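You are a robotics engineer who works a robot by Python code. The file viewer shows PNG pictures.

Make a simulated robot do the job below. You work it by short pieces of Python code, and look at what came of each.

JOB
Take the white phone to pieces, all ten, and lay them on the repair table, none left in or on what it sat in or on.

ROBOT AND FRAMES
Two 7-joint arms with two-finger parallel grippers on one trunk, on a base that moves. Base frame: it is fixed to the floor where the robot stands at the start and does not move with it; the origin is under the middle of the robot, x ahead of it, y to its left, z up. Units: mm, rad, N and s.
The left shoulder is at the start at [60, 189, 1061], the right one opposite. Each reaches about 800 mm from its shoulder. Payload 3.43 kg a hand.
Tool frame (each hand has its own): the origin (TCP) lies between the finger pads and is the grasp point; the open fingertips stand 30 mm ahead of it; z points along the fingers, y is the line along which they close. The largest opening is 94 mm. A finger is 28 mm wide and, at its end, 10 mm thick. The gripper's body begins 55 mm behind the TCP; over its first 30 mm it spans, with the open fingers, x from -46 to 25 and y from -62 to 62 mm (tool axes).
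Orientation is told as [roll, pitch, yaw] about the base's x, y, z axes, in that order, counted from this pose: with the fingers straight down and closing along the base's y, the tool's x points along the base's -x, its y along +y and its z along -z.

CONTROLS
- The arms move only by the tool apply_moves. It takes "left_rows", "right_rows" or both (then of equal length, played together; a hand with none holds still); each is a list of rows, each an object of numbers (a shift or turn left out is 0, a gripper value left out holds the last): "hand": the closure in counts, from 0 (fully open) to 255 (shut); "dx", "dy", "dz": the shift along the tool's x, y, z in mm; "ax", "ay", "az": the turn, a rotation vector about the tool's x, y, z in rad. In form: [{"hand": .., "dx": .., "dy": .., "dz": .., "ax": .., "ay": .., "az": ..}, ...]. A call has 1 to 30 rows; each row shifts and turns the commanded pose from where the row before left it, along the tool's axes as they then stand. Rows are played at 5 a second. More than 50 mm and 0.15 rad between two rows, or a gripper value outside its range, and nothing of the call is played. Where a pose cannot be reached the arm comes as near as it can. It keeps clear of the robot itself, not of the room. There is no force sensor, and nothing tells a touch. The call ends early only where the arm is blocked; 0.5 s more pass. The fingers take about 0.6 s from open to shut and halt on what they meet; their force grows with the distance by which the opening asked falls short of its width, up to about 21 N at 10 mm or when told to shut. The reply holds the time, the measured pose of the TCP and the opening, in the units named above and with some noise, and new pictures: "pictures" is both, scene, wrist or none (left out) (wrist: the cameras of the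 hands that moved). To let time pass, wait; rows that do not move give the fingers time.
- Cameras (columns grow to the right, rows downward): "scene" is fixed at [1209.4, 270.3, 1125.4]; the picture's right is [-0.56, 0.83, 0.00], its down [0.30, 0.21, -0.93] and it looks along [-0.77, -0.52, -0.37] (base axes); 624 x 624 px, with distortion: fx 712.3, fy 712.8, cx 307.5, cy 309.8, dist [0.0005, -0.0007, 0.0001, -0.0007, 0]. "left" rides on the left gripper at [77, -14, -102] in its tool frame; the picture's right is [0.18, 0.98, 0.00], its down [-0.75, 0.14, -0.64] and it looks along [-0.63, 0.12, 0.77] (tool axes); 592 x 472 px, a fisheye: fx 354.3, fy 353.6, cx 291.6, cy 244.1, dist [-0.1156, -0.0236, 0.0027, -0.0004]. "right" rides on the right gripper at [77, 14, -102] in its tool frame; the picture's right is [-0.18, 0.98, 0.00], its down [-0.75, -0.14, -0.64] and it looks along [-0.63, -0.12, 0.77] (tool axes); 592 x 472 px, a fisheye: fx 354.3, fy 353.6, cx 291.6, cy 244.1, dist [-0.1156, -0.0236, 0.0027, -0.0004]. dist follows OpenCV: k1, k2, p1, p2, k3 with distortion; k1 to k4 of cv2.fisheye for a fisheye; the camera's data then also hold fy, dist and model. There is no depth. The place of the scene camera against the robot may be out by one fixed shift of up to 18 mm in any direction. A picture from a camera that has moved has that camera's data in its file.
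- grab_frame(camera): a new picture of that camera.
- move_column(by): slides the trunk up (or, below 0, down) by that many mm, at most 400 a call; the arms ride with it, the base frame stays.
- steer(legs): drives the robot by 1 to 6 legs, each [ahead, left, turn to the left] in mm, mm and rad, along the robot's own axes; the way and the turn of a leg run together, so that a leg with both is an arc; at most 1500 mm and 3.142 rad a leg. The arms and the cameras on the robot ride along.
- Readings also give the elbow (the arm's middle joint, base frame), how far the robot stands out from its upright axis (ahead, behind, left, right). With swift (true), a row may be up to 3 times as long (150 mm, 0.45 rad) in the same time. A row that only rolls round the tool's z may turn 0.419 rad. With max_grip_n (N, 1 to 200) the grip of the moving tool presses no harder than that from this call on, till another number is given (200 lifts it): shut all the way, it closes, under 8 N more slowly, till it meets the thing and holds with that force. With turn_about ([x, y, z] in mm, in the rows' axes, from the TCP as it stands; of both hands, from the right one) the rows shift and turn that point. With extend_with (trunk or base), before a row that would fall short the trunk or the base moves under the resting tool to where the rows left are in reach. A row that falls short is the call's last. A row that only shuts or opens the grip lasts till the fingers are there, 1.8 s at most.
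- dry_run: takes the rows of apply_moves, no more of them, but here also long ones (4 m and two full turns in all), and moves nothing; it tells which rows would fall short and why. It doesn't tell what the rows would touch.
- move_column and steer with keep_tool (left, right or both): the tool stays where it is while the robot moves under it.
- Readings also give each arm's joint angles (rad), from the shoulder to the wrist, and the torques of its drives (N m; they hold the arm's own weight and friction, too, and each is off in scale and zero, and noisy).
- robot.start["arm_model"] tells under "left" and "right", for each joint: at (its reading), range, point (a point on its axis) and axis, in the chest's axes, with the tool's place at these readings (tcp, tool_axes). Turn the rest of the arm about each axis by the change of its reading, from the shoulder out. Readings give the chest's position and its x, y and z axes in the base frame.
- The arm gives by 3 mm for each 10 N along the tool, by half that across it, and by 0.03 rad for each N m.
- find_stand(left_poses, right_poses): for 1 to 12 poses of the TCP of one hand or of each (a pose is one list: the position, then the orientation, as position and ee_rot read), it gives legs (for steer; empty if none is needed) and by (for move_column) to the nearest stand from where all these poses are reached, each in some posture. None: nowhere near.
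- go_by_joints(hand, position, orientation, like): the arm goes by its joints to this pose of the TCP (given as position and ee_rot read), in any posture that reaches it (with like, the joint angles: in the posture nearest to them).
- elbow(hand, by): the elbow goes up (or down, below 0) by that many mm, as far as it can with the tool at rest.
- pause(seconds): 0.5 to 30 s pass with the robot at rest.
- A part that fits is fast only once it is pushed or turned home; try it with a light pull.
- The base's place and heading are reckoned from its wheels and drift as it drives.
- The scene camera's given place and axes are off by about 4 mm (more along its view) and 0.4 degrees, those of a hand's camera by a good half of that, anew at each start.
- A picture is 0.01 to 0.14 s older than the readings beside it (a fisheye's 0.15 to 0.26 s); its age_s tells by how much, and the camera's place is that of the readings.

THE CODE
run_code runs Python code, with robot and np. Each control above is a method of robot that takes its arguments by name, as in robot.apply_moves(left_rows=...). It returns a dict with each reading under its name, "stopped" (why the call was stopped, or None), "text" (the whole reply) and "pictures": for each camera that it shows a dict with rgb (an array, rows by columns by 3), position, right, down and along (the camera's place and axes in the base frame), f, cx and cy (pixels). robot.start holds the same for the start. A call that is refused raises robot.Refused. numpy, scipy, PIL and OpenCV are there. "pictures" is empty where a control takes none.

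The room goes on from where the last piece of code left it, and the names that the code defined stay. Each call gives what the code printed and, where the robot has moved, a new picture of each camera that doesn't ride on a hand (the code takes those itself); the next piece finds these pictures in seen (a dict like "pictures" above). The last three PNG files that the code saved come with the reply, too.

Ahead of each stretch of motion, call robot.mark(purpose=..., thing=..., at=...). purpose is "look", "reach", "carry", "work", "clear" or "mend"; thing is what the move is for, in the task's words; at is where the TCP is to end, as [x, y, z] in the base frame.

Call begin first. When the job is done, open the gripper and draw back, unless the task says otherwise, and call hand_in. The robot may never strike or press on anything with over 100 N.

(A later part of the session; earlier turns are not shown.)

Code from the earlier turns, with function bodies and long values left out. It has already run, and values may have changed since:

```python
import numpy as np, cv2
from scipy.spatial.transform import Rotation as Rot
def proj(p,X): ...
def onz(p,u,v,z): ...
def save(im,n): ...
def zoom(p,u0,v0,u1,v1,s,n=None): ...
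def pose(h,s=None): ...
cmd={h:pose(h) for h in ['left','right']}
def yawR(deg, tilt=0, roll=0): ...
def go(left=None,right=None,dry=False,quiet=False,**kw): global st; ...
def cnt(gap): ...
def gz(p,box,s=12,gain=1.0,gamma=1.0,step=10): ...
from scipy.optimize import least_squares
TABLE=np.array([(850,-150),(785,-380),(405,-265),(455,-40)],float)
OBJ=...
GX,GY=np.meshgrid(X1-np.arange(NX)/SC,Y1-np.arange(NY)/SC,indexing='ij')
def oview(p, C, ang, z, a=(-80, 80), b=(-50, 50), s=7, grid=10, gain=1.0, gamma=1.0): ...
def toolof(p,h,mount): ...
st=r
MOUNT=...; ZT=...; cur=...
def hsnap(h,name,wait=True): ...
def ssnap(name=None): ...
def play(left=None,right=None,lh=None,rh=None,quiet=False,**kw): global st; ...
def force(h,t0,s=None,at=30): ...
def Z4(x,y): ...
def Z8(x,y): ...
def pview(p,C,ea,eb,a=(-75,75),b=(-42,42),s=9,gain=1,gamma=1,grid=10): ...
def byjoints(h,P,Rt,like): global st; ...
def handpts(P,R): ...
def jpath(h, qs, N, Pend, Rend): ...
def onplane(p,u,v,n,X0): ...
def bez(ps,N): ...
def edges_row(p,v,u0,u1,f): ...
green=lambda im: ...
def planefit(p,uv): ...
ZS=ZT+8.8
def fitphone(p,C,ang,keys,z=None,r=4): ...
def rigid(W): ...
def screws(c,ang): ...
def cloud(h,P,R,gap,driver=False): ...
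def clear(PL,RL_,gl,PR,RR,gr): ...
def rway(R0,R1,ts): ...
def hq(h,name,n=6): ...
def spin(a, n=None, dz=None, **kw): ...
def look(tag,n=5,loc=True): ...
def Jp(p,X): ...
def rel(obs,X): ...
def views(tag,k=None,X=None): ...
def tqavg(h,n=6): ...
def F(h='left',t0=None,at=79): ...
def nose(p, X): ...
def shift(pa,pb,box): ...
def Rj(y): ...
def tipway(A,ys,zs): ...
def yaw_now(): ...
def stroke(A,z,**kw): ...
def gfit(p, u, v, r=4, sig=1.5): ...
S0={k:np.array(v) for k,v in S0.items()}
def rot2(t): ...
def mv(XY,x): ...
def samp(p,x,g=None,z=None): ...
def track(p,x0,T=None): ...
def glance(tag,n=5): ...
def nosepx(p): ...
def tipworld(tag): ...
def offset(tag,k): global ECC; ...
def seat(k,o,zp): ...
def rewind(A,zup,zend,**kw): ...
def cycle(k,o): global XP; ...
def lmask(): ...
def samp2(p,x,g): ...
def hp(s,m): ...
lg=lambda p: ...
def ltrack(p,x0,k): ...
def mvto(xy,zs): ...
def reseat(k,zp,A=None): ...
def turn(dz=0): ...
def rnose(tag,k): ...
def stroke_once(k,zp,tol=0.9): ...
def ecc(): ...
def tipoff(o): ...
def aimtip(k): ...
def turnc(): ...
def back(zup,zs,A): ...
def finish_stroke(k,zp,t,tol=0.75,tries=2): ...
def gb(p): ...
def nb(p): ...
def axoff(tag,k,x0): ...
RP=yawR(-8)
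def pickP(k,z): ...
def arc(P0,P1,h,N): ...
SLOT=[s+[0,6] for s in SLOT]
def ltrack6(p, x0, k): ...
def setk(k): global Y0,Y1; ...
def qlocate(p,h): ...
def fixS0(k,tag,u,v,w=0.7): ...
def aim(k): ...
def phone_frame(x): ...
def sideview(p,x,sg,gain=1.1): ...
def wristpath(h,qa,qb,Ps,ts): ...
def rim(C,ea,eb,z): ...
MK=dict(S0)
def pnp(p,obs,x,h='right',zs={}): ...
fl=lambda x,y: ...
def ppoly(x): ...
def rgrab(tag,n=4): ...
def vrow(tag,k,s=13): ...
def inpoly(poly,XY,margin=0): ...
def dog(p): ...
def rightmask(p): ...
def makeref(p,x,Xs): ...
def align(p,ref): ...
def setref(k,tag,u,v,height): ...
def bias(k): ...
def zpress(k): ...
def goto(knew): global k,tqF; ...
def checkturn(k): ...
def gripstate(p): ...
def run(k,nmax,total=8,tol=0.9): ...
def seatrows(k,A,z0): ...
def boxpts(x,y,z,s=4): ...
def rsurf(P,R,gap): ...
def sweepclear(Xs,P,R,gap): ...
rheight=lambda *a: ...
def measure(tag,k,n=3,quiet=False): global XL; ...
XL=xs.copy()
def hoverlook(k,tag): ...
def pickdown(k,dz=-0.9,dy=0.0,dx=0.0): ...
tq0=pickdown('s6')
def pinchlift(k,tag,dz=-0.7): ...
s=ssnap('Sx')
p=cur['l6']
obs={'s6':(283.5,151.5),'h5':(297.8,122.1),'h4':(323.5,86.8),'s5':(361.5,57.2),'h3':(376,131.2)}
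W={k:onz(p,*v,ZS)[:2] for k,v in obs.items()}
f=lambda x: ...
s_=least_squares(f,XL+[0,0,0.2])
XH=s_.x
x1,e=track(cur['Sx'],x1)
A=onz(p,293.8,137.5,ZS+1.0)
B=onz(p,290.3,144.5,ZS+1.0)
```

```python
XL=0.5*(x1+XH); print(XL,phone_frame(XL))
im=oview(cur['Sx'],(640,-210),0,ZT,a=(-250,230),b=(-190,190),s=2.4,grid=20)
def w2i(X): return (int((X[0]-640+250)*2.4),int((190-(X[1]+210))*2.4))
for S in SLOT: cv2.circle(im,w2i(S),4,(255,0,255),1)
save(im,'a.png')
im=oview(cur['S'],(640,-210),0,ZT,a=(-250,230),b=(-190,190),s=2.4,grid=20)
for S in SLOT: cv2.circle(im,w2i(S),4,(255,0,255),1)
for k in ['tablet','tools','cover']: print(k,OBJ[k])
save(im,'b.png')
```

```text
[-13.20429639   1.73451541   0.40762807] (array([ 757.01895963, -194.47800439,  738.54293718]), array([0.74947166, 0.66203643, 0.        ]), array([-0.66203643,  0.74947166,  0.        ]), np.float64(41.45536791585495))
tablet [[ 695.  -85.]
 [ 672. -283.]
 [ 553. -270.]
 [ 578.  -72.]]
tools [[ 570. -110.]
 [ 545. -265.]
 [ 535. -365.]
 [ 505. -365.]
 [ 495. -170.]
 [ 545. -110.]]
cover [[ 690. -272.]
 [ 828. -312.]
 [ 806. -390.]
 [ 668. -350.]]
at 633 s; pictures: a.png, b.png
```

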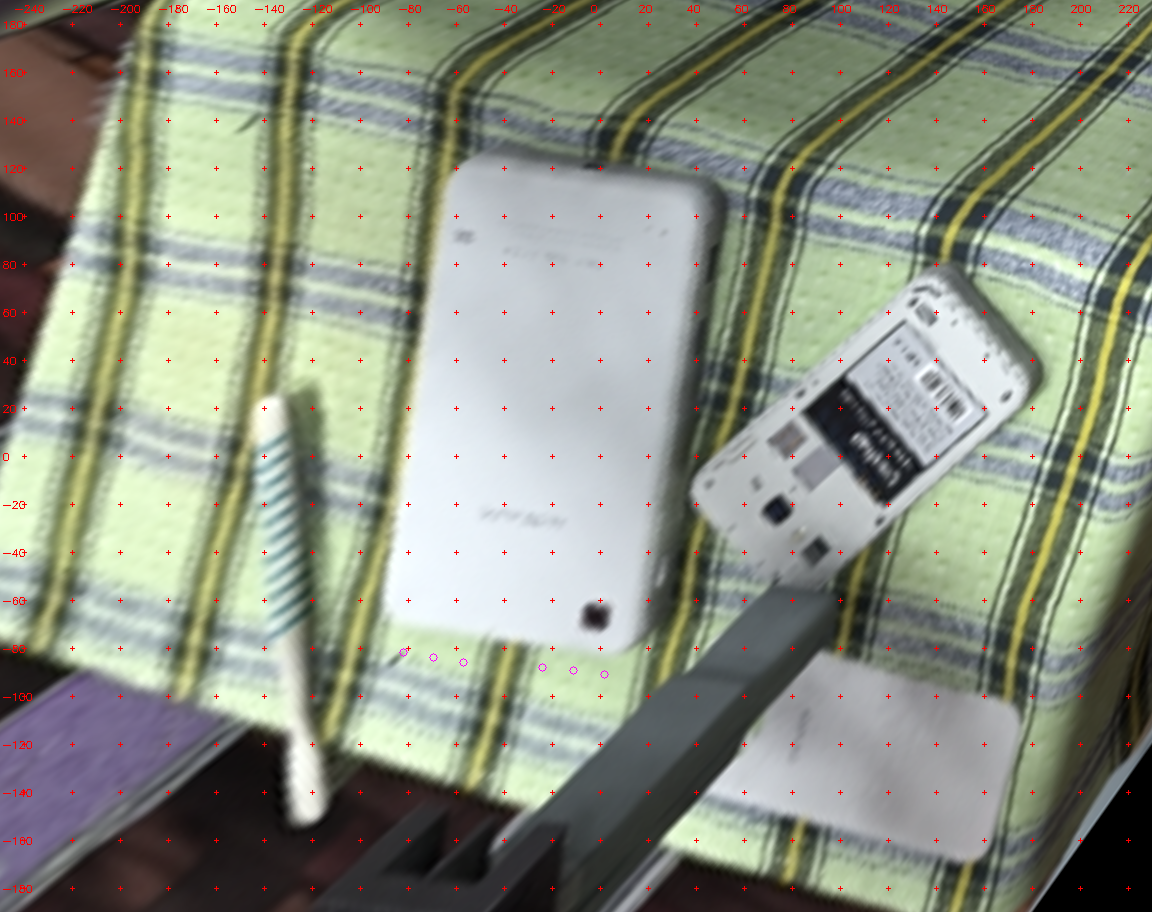

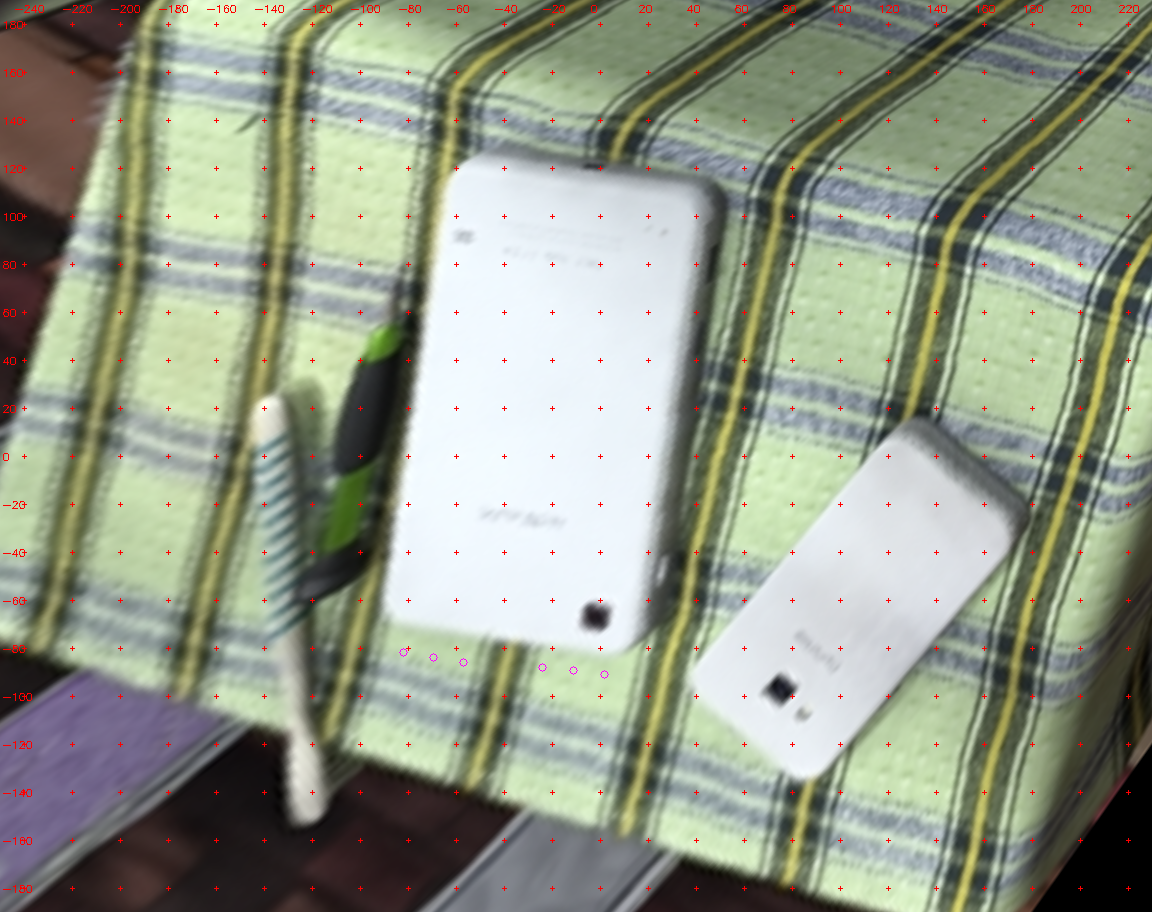

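```python
RQ=yawR(-45); SC=np.array([724.3,-249.2])
P=np.r_[SC-7.5*RQ[:2,0]+[0.6,-0.5],ZS+30+6]
robot.mark(purpose='mend',thing='screw',at=list(map(float,P)))
go(right=[dict(P=P,R=RQ,hand=cnt(8.5),n=6,ease=True)],max_grip_n=200)
def look(tag,X,box=(254,128,314,180)):
    p=hsnap('right',tag); hq('right',tag,8); cur[tag]=p=qlocate(cur[tag],'right'); Pr,Rr=toolof(p,'right',MOUNT['right'])
    u,v=proj(p,X)
    print('located',p['nloc'],(Pr-cmd['right'][0]).round(2),'tips',(Pr[2]-30-ZS).round(2),'predicted',round(u,1),round(v,1),'in tool',(Rr.T@(X-Pr)).round(2),'gap',st['right_finger_gap'])
    save(gz(p,box,16,1.5,1.0,5),'b.png'); save(zoom(p,0,0,592,472,2),'a.png'); return p
p=look('m6',np.r_[SC,ZS+1])
```

```text
t 634.2 stopped None {"right joints allow a turn about the tool's z of": [3.142, -2.793]}
right [ 729.5 -254.1  773.9] [-0.004, 0.005, -0.784] gap 8.9 err [-0.7  0.9 -0.6] [ 0.004  0.005 -0.001] q [-0.426, 0.974, 0.176, 1.388, -0.007, 0.606, -0.223] tq [-0.4, -10.39, -8.12, -4.19, -0.03, 0.06, 0.02]
Traceback (most recent call last):
  File "code23", line 7, in locate
    m=match(q,cur[n],ZT,stp=14)
  File "code13", line 64, in match
    a,oa=rect(A,z); b,ob=rect(B,z); a=prep(a); b=prep(b)
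         ~~~~^^^^^
  File "code13", line 55, in rect
    ok=np.zeros((NX,NY),np.uint8); cv2.fillPoly(ok,[xy2px(TABLE).astype(np.int32)],1)
                                                    ~~~~~^^^^^^^
  File "code13", line 45, in xy2px
    def xy2px(xy): xy=np.asarray(xy); return np.stack([(Y1-xy[...,1])*SC,(X1-xy[...,0])*SC],-1)
                                                       ~~~~~~~~~~~~~~^~~
ValueError: operands could not be broadcast together with shapes (4,) (2,)
at 635 s; pictures: scene
```

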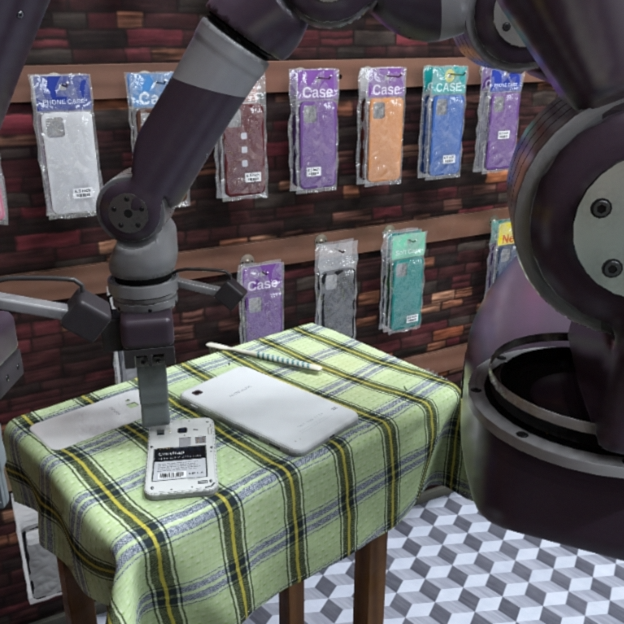

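```python
SXY=SC.copy()
print([ (k,globals()[k]) for k in ['X0','X1','Y0','Y1','NX','NY'] if k in globals()])
```

```text
[('X1', 900), ('Y0', np.float64(-4.758229715025711)), ('Y1', np.float64(1.1033629385640826)), ('NX', 1060), ('NY', 840)]
at 635 s; pictures: none, as the robot has not moved
```

```python
SC=1/abs(GX[1,0]-GX[0,0]); print(SC,GX[0,0],GY[0,0],GY[0,1]); Y1=float(GY[0,0]); X1=float(GX[0,0])
C,ea,eb,hd=phone_frame(XL)
OBJ['phone3']=np.array([(C+sa*72*ea+sb*38*eb)[:2] for sa,sb in((1,1),(1,-1),(-1,-1),(-1,1))]) if False else OBJ['phone3']
OBJ['phone4']=np.array([(C+sa*72*ea+sb*38*eb)[:2] for sa,sb in((1,1),(1,-1),(-1,-1),(-1,1))])
def look(tag,X,box=(254,128,314,180),wait=True):
    p=hsnap('right',tag,wait); hq('right',tag,8); cur[tag]=p=qlocate(cur[tag],'right'); Pr,Rr=toolof(p,'right',MOUNT['right'])
    u,v=proj(p,X)
    print('located',p['nloc'],(Pr-cmd['right'][0]).round(2),'tips',(Pr[2]-30-ZS).round(2),'predicted',round(u,1),round(v,1),'in tool',(Rr.T@(X-Pr)).round(2),'gap',st['right_finger_gap'])
    save(gz(p,box,16,1.5,1.0,5),'b.png'); save(zoom(p,0,0,592,472,2),'a.png'); return p
p=look('m6',np.r_[SXY,ZS+1],wait=False)
```

```text
2.0 900.0 0.0 -0.5
located 60 [-0.64  0.35 -0.36] tips 5.64 predicted 284.9 162.2 in tool [ 7.47  0.25 34.66] gap 8.9
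at 635 s; pictures: b.png, a.png
```

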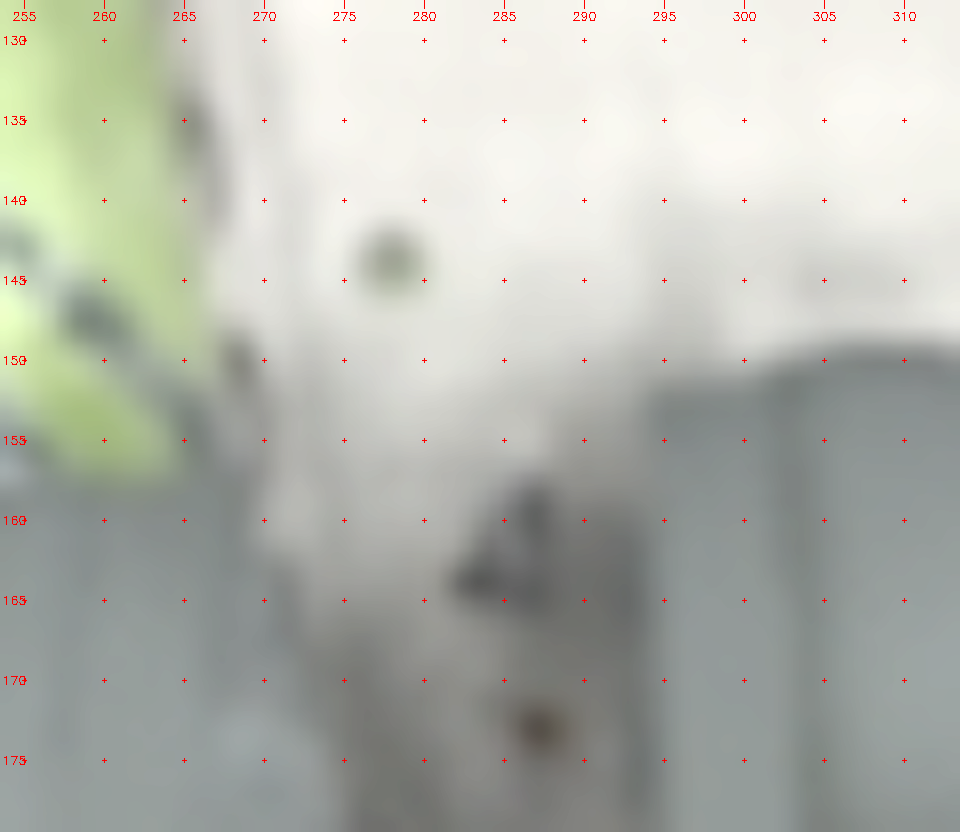

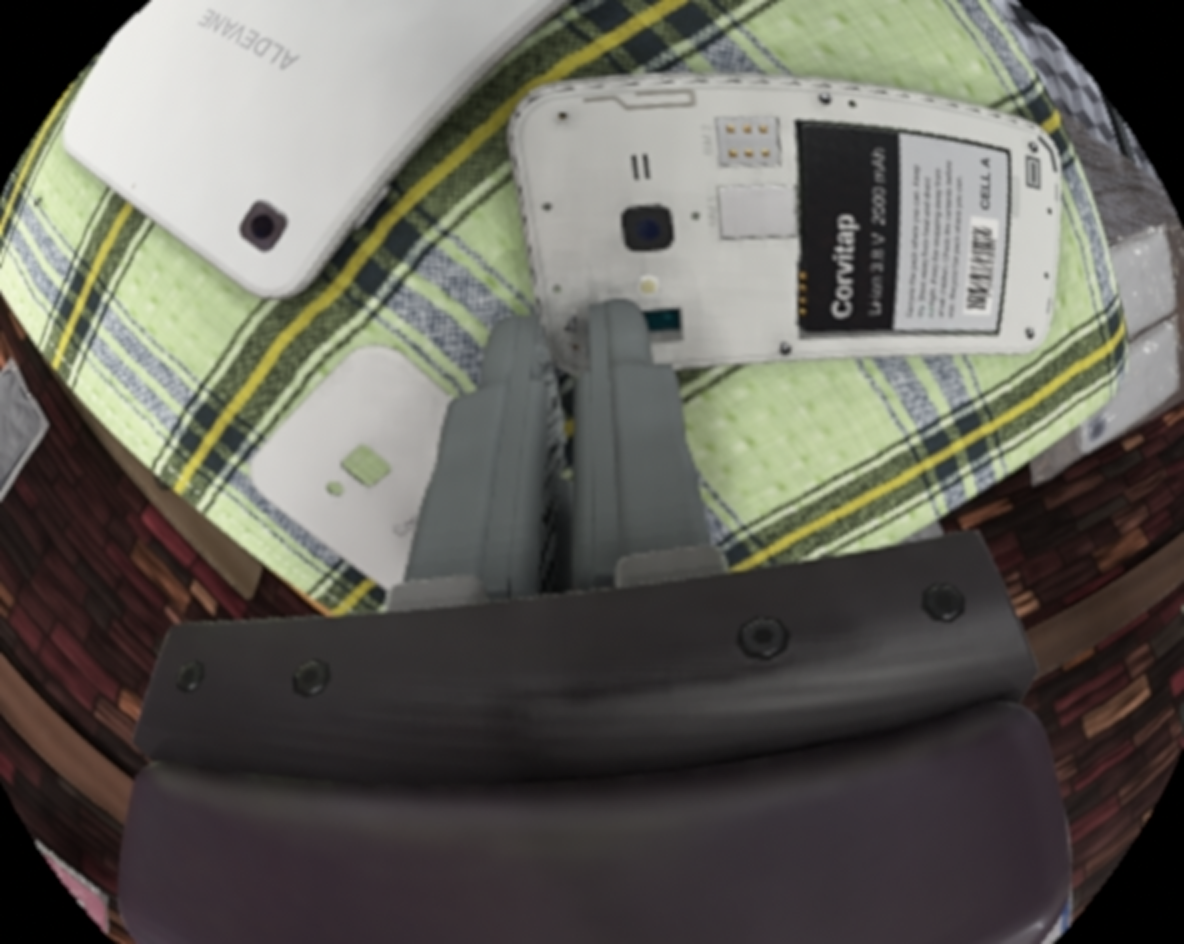

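```python
tq0=np.array(st['right_joint torques'])
P=np.r_[cmd['right'][0][:2]+0.5*RQ[:2,1]+[0.3,-0.3],ZS+30-0.5]
robot.mark(purpose='reach',thing='screw',at=list(map(float,P)))
go(right=[dict(P=P+[0,0,2],R=RQ,n=2),dict(P=P,R=RQ,n=2)],quiet=True)
p=look('m6b',np.r_[SXY,ZS+1]); print(force('right',tq0))
```

```text
located 60 [-0.66 -0.27  0.45] tips -0.05 predicted 284.2 166.5 in tool [ 8.32  0.21 28.98] gap 8.9
[-0.1  0.4 -0.1]
at 636 s; pictures: scene, b.png, a.png
```

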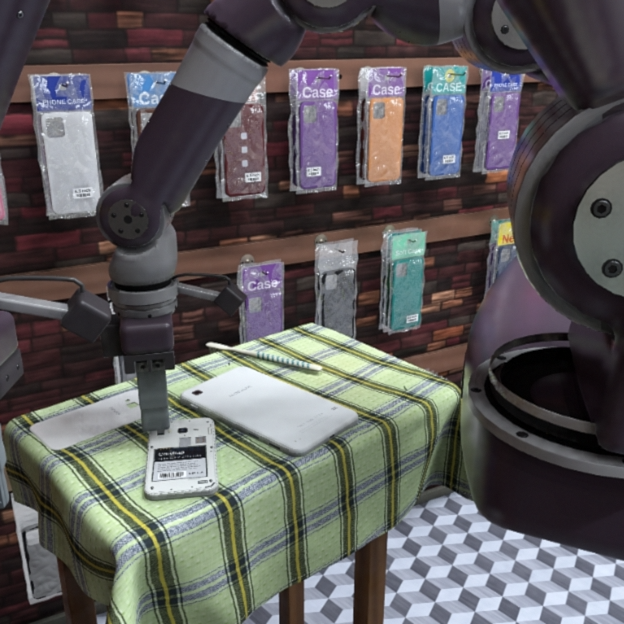

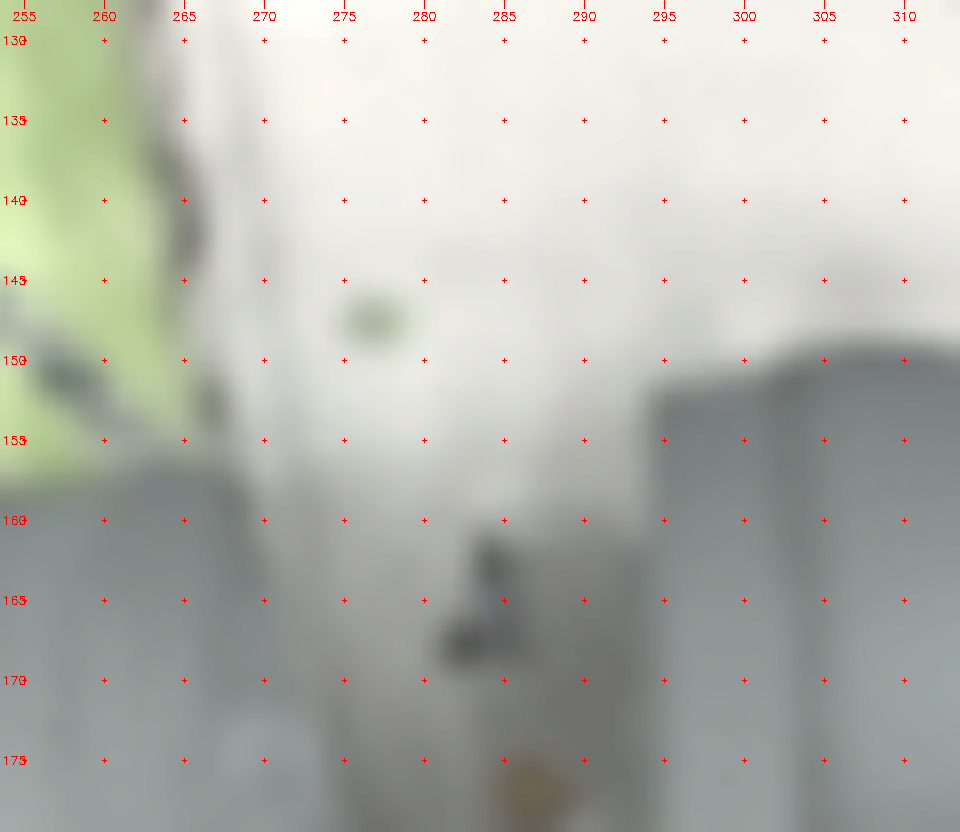

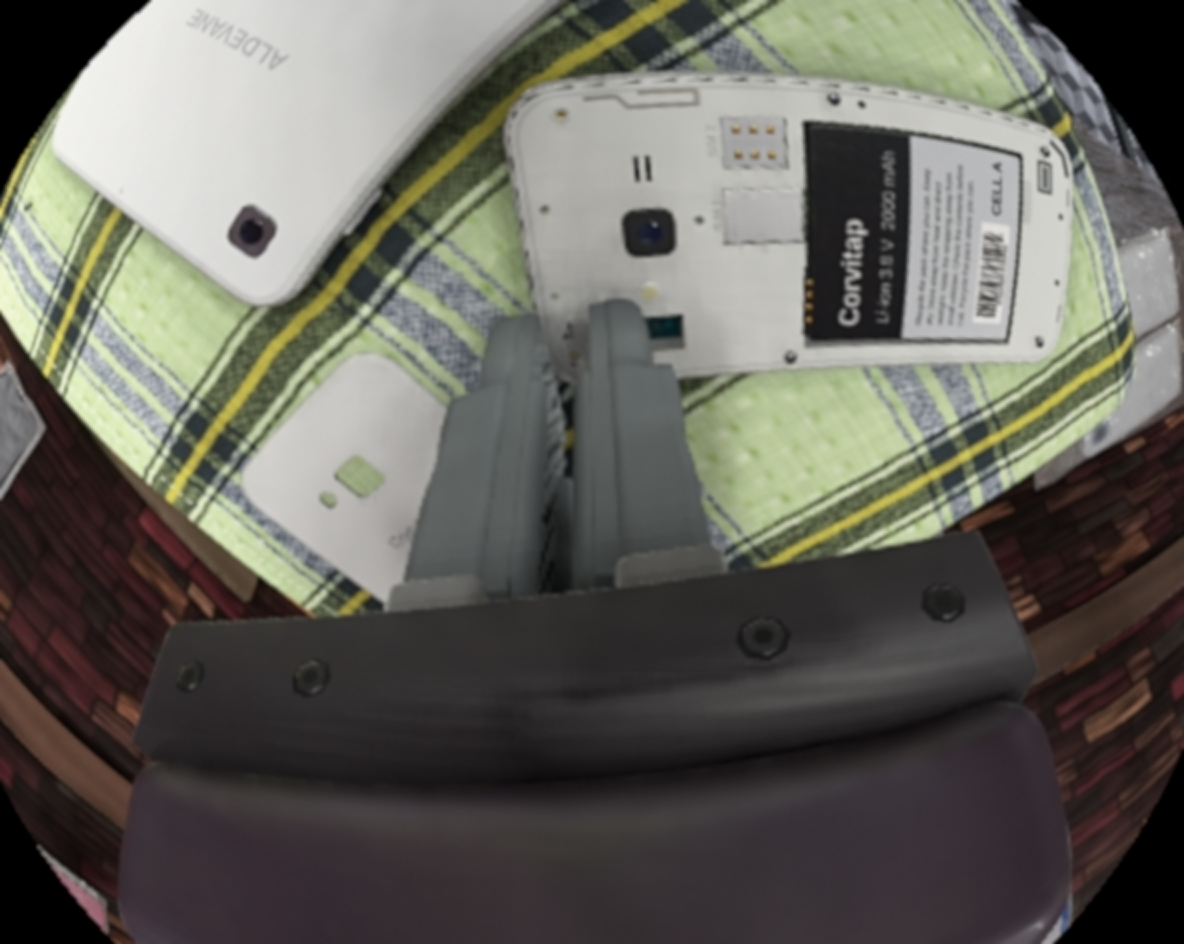

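```python
P=cmd['right'][0]
go(right=[dict(P=P,R=RQ,hand=253,n=1,ramp=False)],quiet=True)
print(st['right_finger_gap'])
p=look('m6c',np.r_[SXY,ZS+1]); print(force('right',tq0))
```

```text
1.4
located 60 [-0.4  -0.24  0.65] tips 0.15 predicted 283.5 166.1 in tool [ 8.43 -0.08 29.2 ] gap 1.4
[-0.1  0.2  0.1]
at 638 s; pictures: scene, b.png, a.png
```

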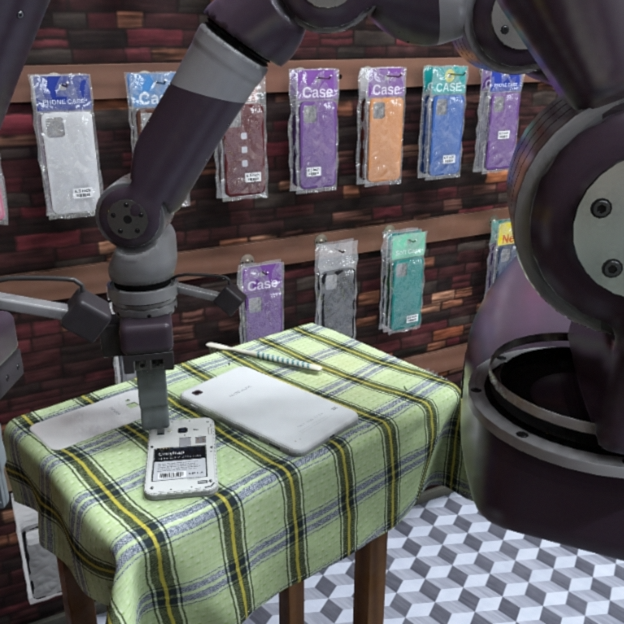

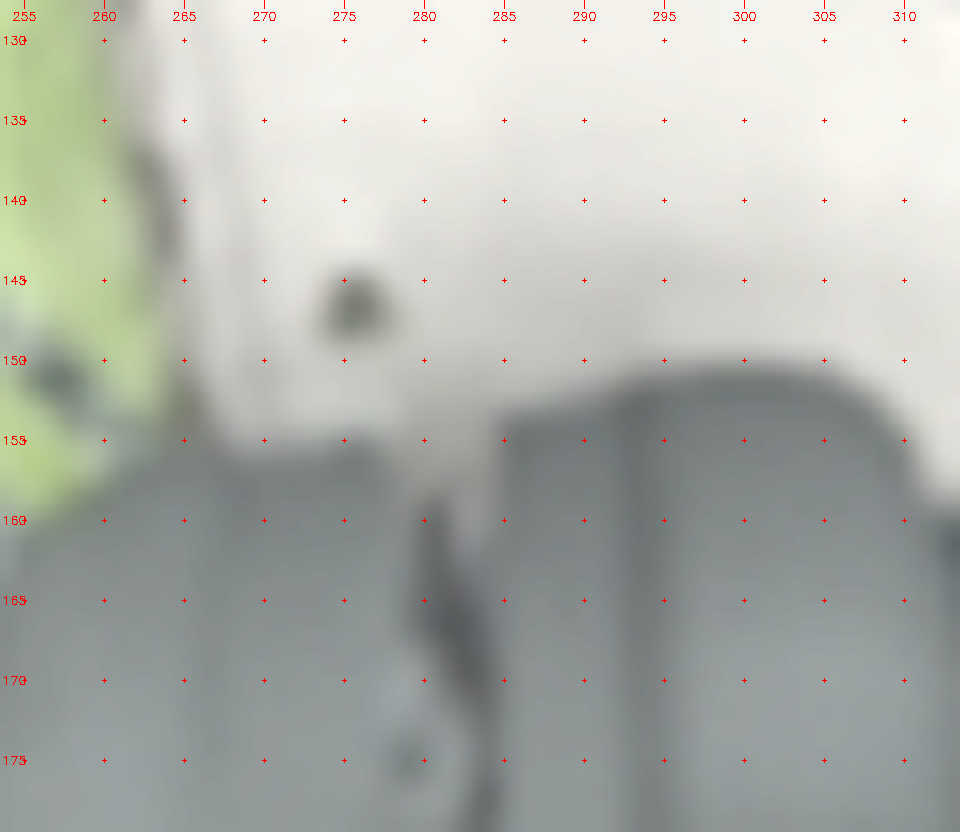

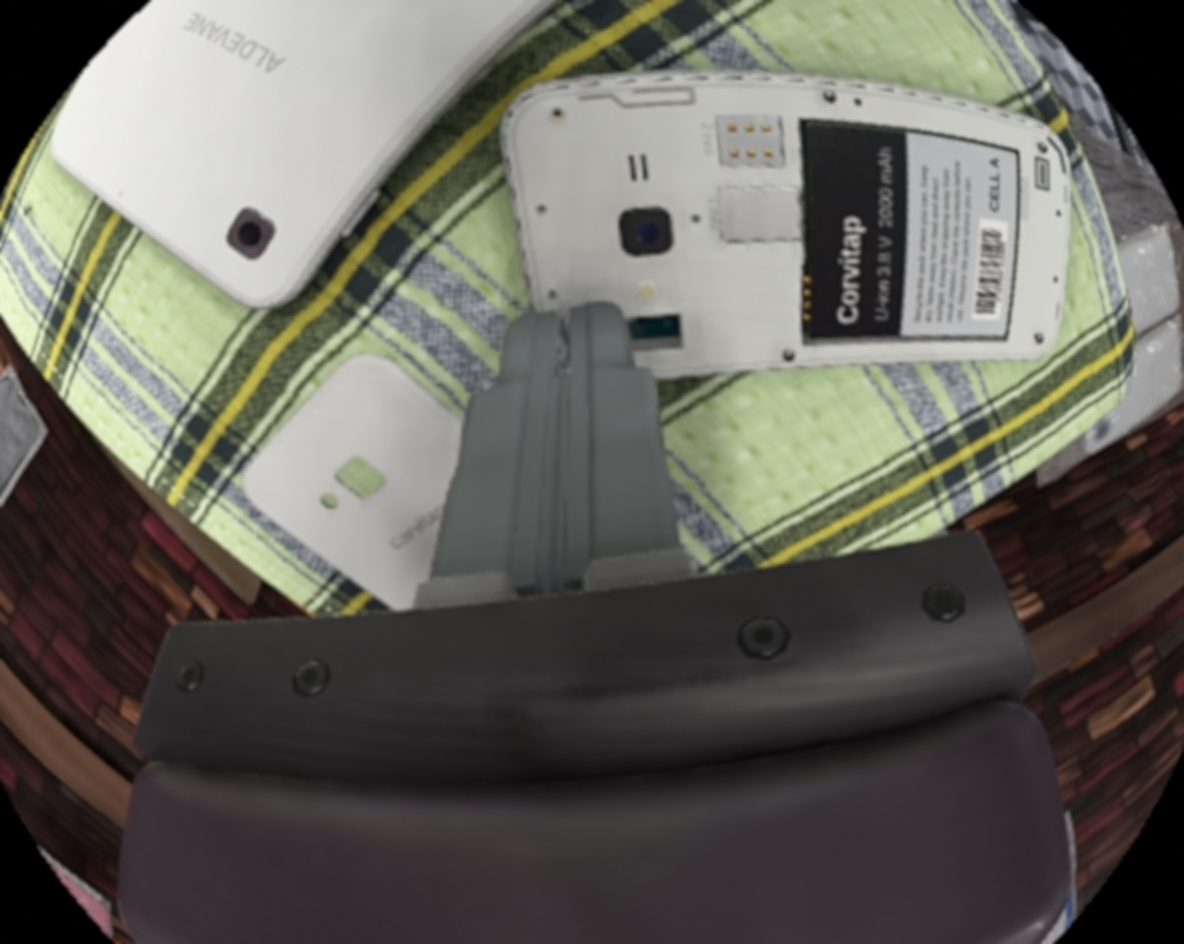

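```python
robot.mark(purpose='carry',thing='screw',at=list(map(float,P+[0,0,8])))
go(right=[dict(P=P+[0,0,8],R=RQ,n=3)],quiet=True)
p=look('m6d',np.r_[SXY,ZS+1]); print(force('right',tq0))
```

```text
located 60 [ 0.09 -0.16  0.12] tips 7.62 predicted 282.9 158.0 in tool [ 8.68 -0.43 36.67] gap 1.4
[ 0.1  0.  -0.1]
at 639 s; pictures: scene, b.png, a.png
```

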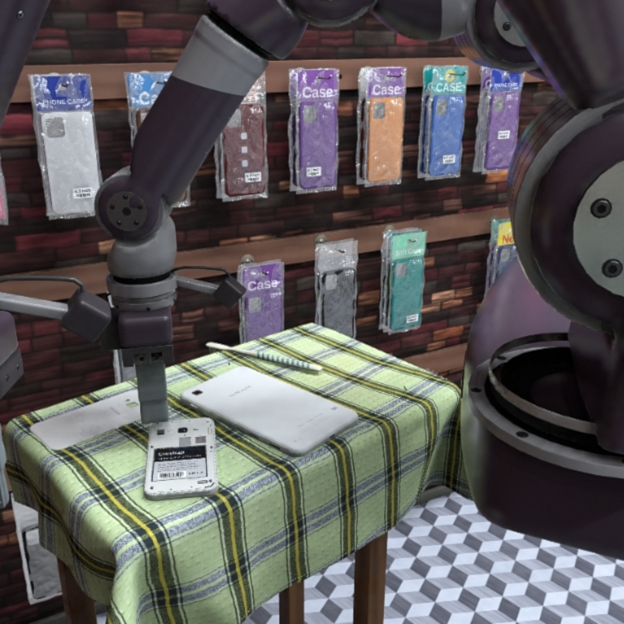

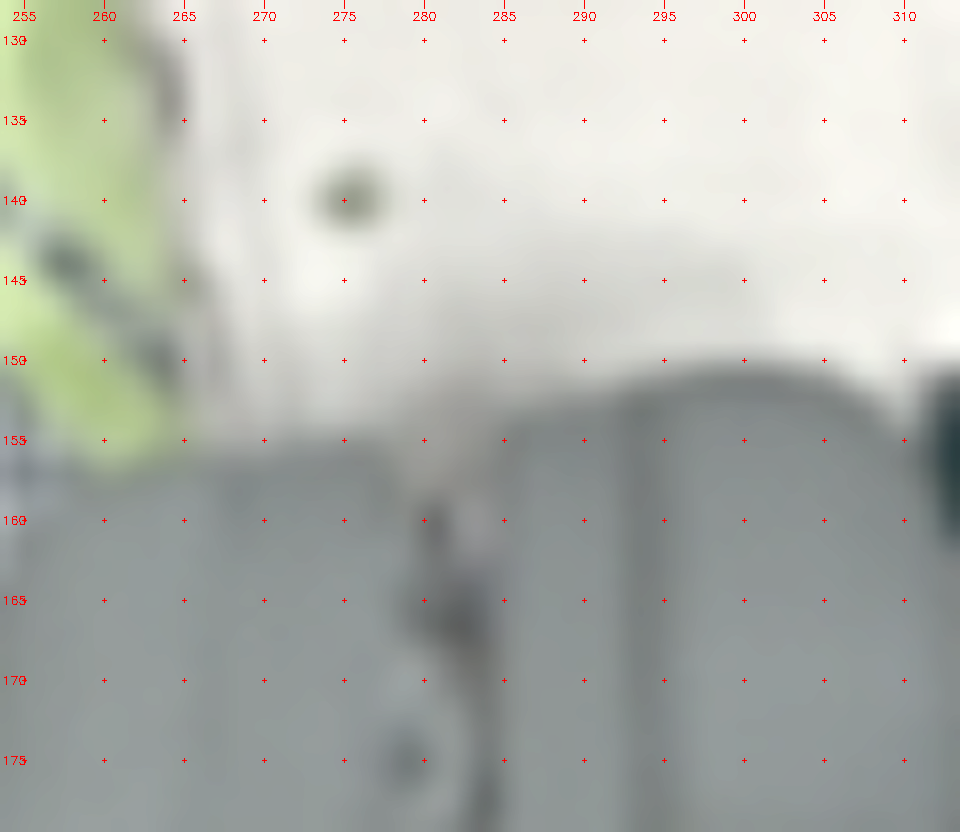

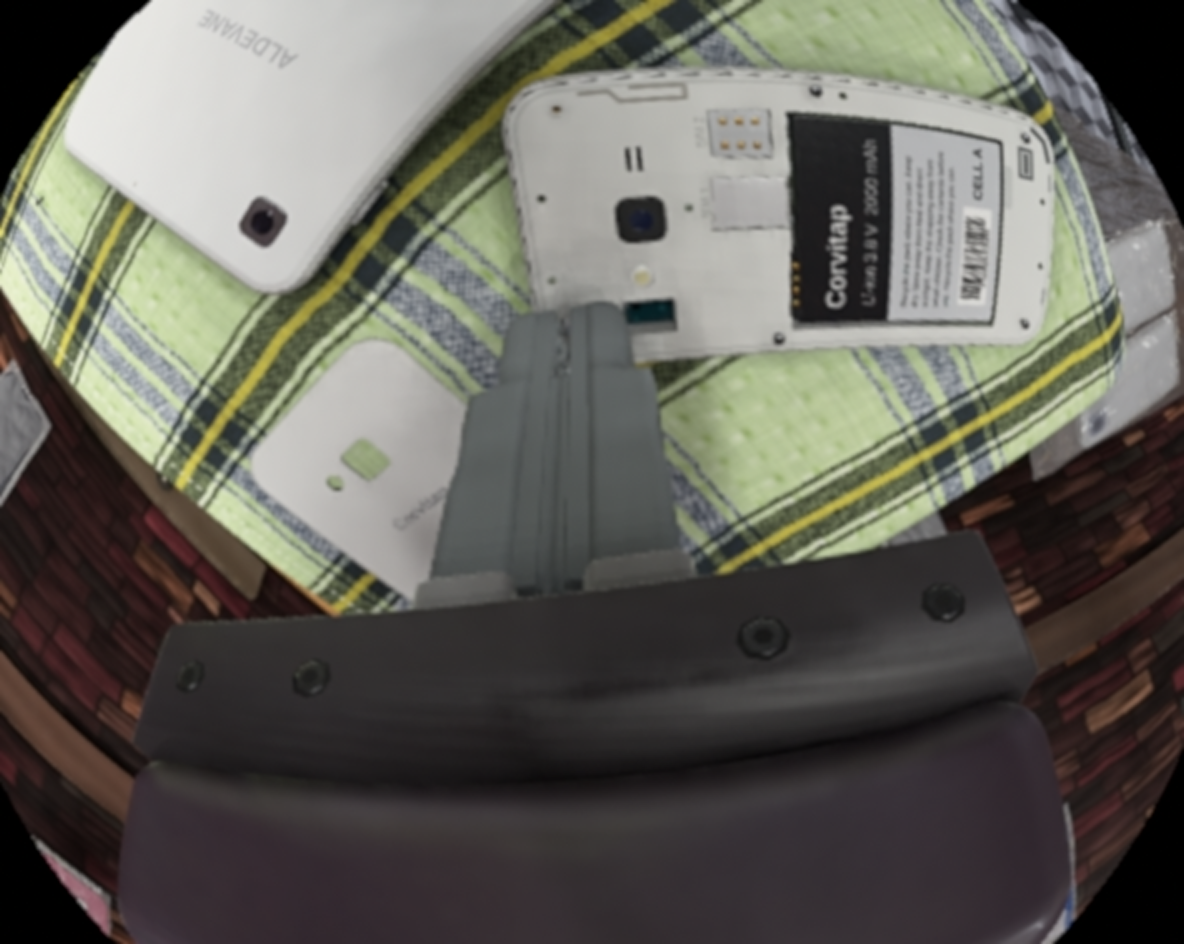

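```python
def carry(i,dz,xg=8.5,tag='p'):
    P0,R0=cmd['right']; PD=np.r_[SLOT[i]-xg*RP[:2,0],ZT+30+dz]
    robot.mark(purpose='carry',thing='screw',at=list(map(float,PD)))
    ps=arc(P0,PD+[0,0,3],16,10); ts=np.clip(np.linspace(0.1,1,10)/0.8,0,1); ts=3*ts**2-2*ts**3
    w=list(zip(ps,rway(R0,RP,ts)))+[(PD+[0,0,1],RP),(PD,RP)]
    play(right=w,quiet=True)
    p=hsnap('right',tag); p=hq('right',tag,4); cur[tag]=p=qlocate(p,'right'); Pr,Rr=toolof(p,'right',MOUNT['right'])
    print('stopped',st['stopped'],'gap',st['right_finger_gap'],'nloc',p['nloc'],(Pr-cmd['right'][0]).round(2),'reading',(pose('right',st)[0]-cmd['right'][0]).round(1),'tips over table',(Pr[2]-30-ZT).round(2))
    save(gz(p,(254,128,314,180),16,1.5,1.0,5),'b.png'); save(zoom(p,0,0,592,472,2),'a.png'); return p
p=carry(1,0.5,8.8,'p6')
```

```text
stopped None gap 1.4 nloc 0 [-0.62 -0.45  0.6 ] reading [-2.  -0.4  1.8] tips over table 1.1
at 642 s; pictures: scene, b.png, a.png
```

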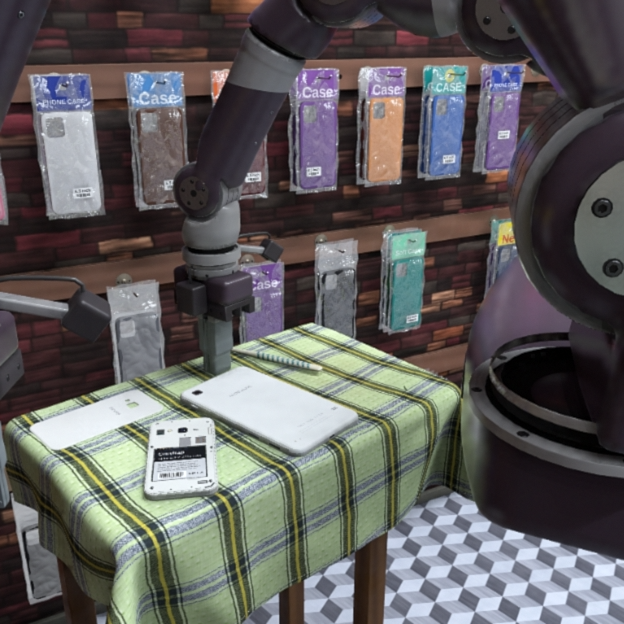

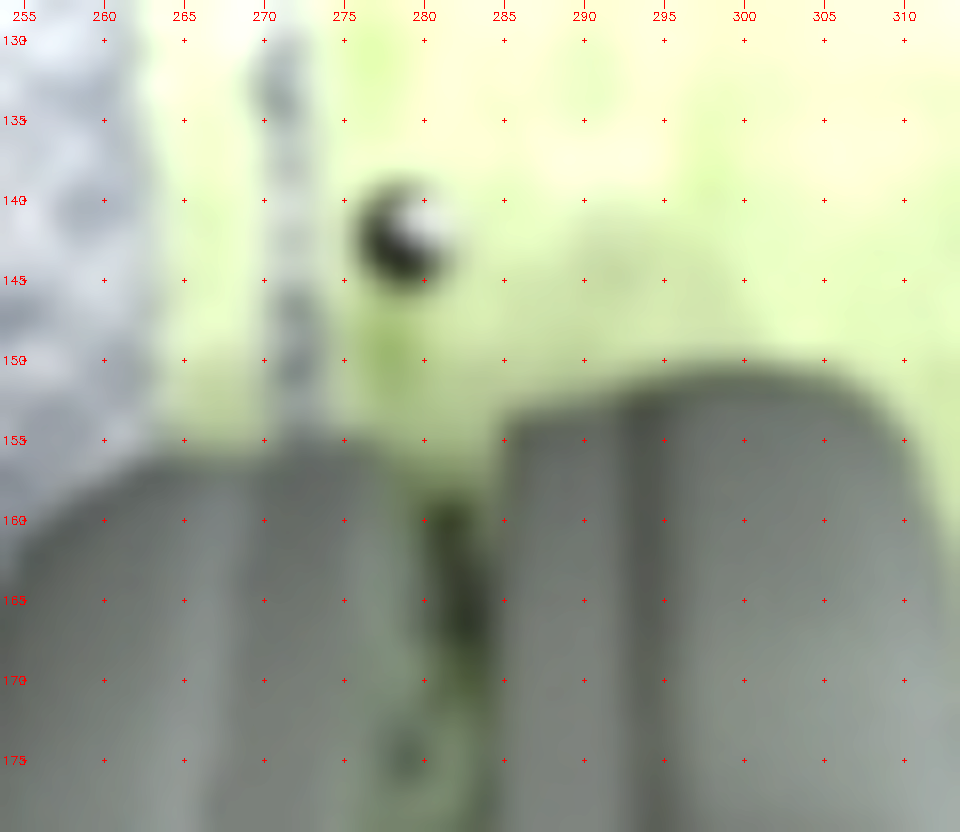

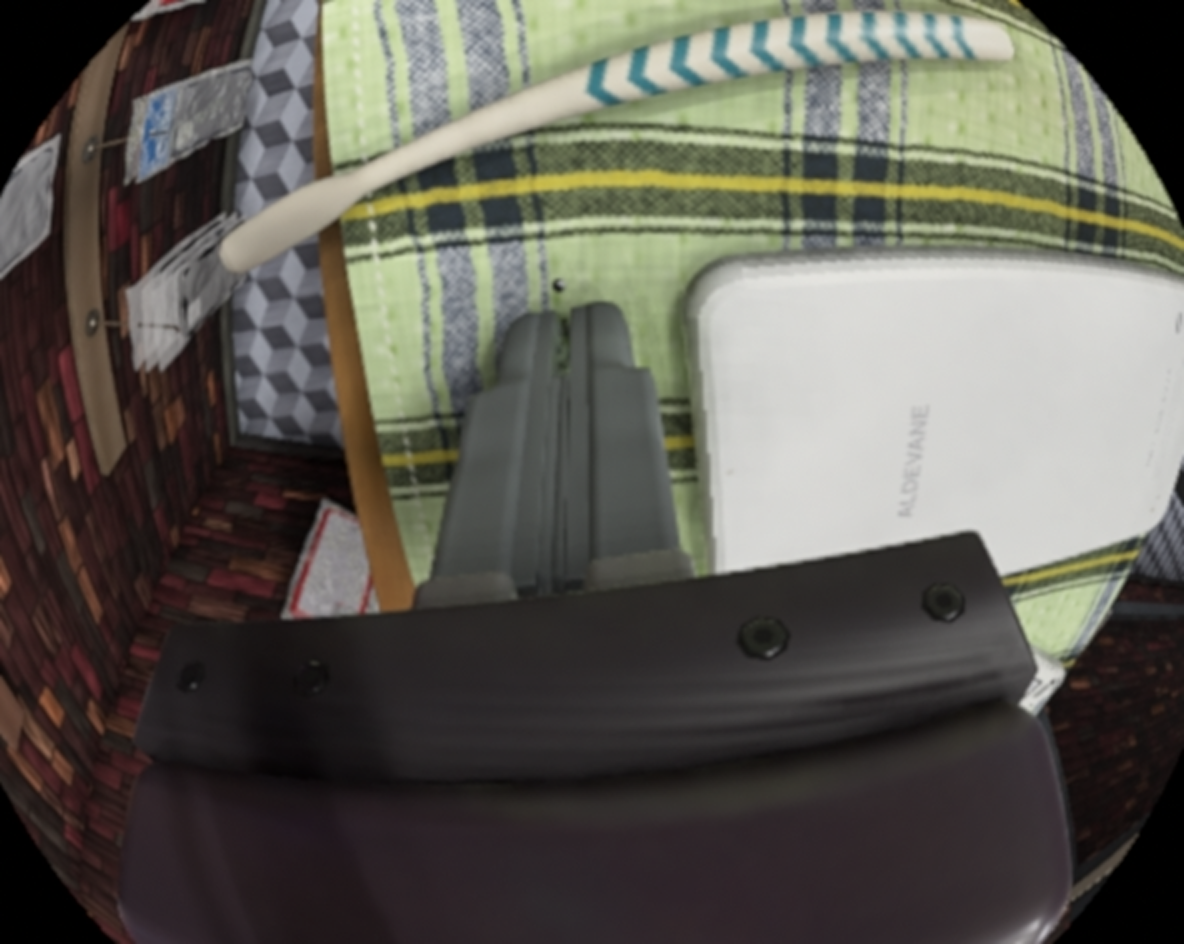

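```python
def release_to(k,Rk,xg=7.5,tag=None):
    P0,R0=cmd['right']
    robot.mark(purpose='clear',thing='screw',at=list(map(float,P0+[0,0,8])))
    play(right=[(P0,R0)],rh=[cnt(8.0)],quiet=True)
    X=np.r_[mv(S0[k],XL),ZS+1.0]; P1=np.r_[X[:2]-xg*Rk[:2,0]+[0.5,-0.2],ZS+30+7]
    robot.mark(purpose='reach',thing='screw',at=list(map(float,P1)))
    ps=arc(P0+[0,0,6],P1,16,10); ts=np.clip((np.linspace(0.1,1,10)-0.2)/0.7,0,1); ts=3*ts**2-2*ts**3
    play(right=[(P0+[0,0,2],R0),(P0+[0,0,6],R0)]+list(zip(ps,rway(R0,Rk,ts))),quiet=True); print('stopped',st['stopped'])
    return look(tag or 'h'+k,X)
p=cur['m6d']
obs={'h5':(275.5,140.0)}
x1,e=track(ssnap('Sx'),XL); x1,e=track(cur['Sx'],x1); print(x1,e); XL=x1+[-0.5,-0.1,0]
RQ=yawR(phone_frame(XL)[3]-90)
p=release_to('s4',RQ)
```

```text
[-12.79374142   1.78979537   0.40447569] 0.020138025283813477
Traceback (most recent call last):
  File "code184", line 14, in <module>
    p=release_to('s4',RQ)
  File "code184", line 8, in release_to
    play(right=[(P0+[0,0,2],R0),(P0+[0,0,6],R0)]+list(zip(ps,rway(R0,Rk,ts))),quiet=True); print('stopped',st['stopped'])
    ~~~~^^^^^^^^^^^^^^^^^^^^^^^^^^^^^^^^^^^^^^^^^^^^^^^^^^^^^^^^^^^^^^^^^^^^^^^^^^^^^^^^^
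  File "code28", line 7, in play
    r=robot.apply_moves(**d,**kw); st=r; log.append({k:v for k,v in r.items() if k!='pictures'})
Refused: row 8 steps farther than a row can; nothing moved
at 643 s; pictures: scene
```

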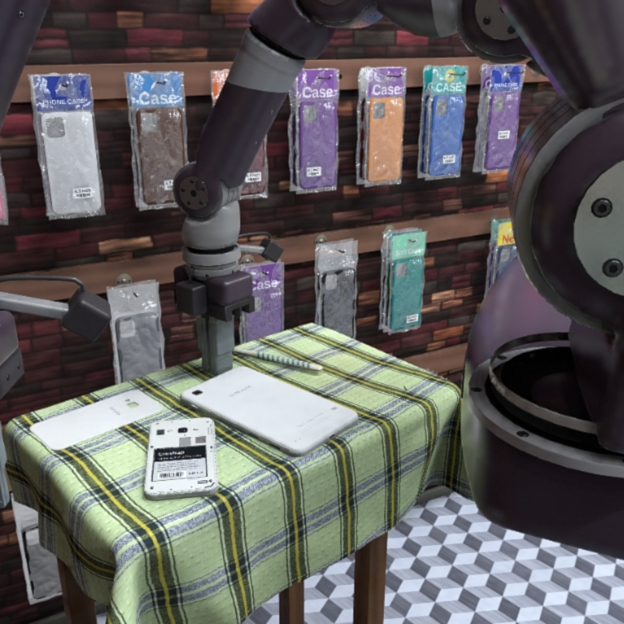

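```python
p=hsnap('right','r6',False); p=hq('right','r6',4); save(gz(p,(254,128,314,190),14,1.5,1.0,5),'c.png')
def nrows(P0,P1,R0,R1): 
    ang=np.linalg.norm(Rot.from_matrix(R0.T@R1).as_rotvec()); return int(max(10,np.ceil(np.linalg.norm(P1-P0)/20),np.ceil(ang*1.5/0.75/0.14)))
def travel_to(k,Rk,xg=7.5,tag=None):
    P0,R0=cmd['right']
    X=np.r_[mv(S0[k],XL),ZS+1.0]; P1=np.r_[X[:2]-xg*Rk[:2,0]+[0.5,-0.2],ZS+30+7]
    robot.mark(purpose='reach',thing='screw',at=list(map(float,P1)))
    N=nrows(P0,P1,R0,Rk)
    ps=arc(P0+[0,0,6],P1,16,N); ts=np.clip((np.arange(1,N+1)/N-0.15)/0.75,0,1); ts=3*ts**2-2*ts**3
    play(right=[(P0+[0,0,2],R0),(P0+[0,0,6],R0)]+list(zip(ps,rway(R0,Rk,ts))),quiet=True); print('stopped',st['stopped'])
    return look(tag or 'h'+k,X)
def release():
    P0,R0=cmd['right']
    robot.mark(purpose='clear',thing='screw',at=list(map(float,P0+[0,0,6])))
    play(right=[(P0,R0)],rh=[cnt(8.0)],quiet=True)
p=travel_to('s4',RQ)
```

```text
stopped None
located 40 [-0.71 -0.76 -1.01] tips 5.99 predicted 286.3 160.6 in tool [ 7.94  0.9  35.02] gap 7.3
at 646 s; pictures: scene, c.png, b.png, a.png
```

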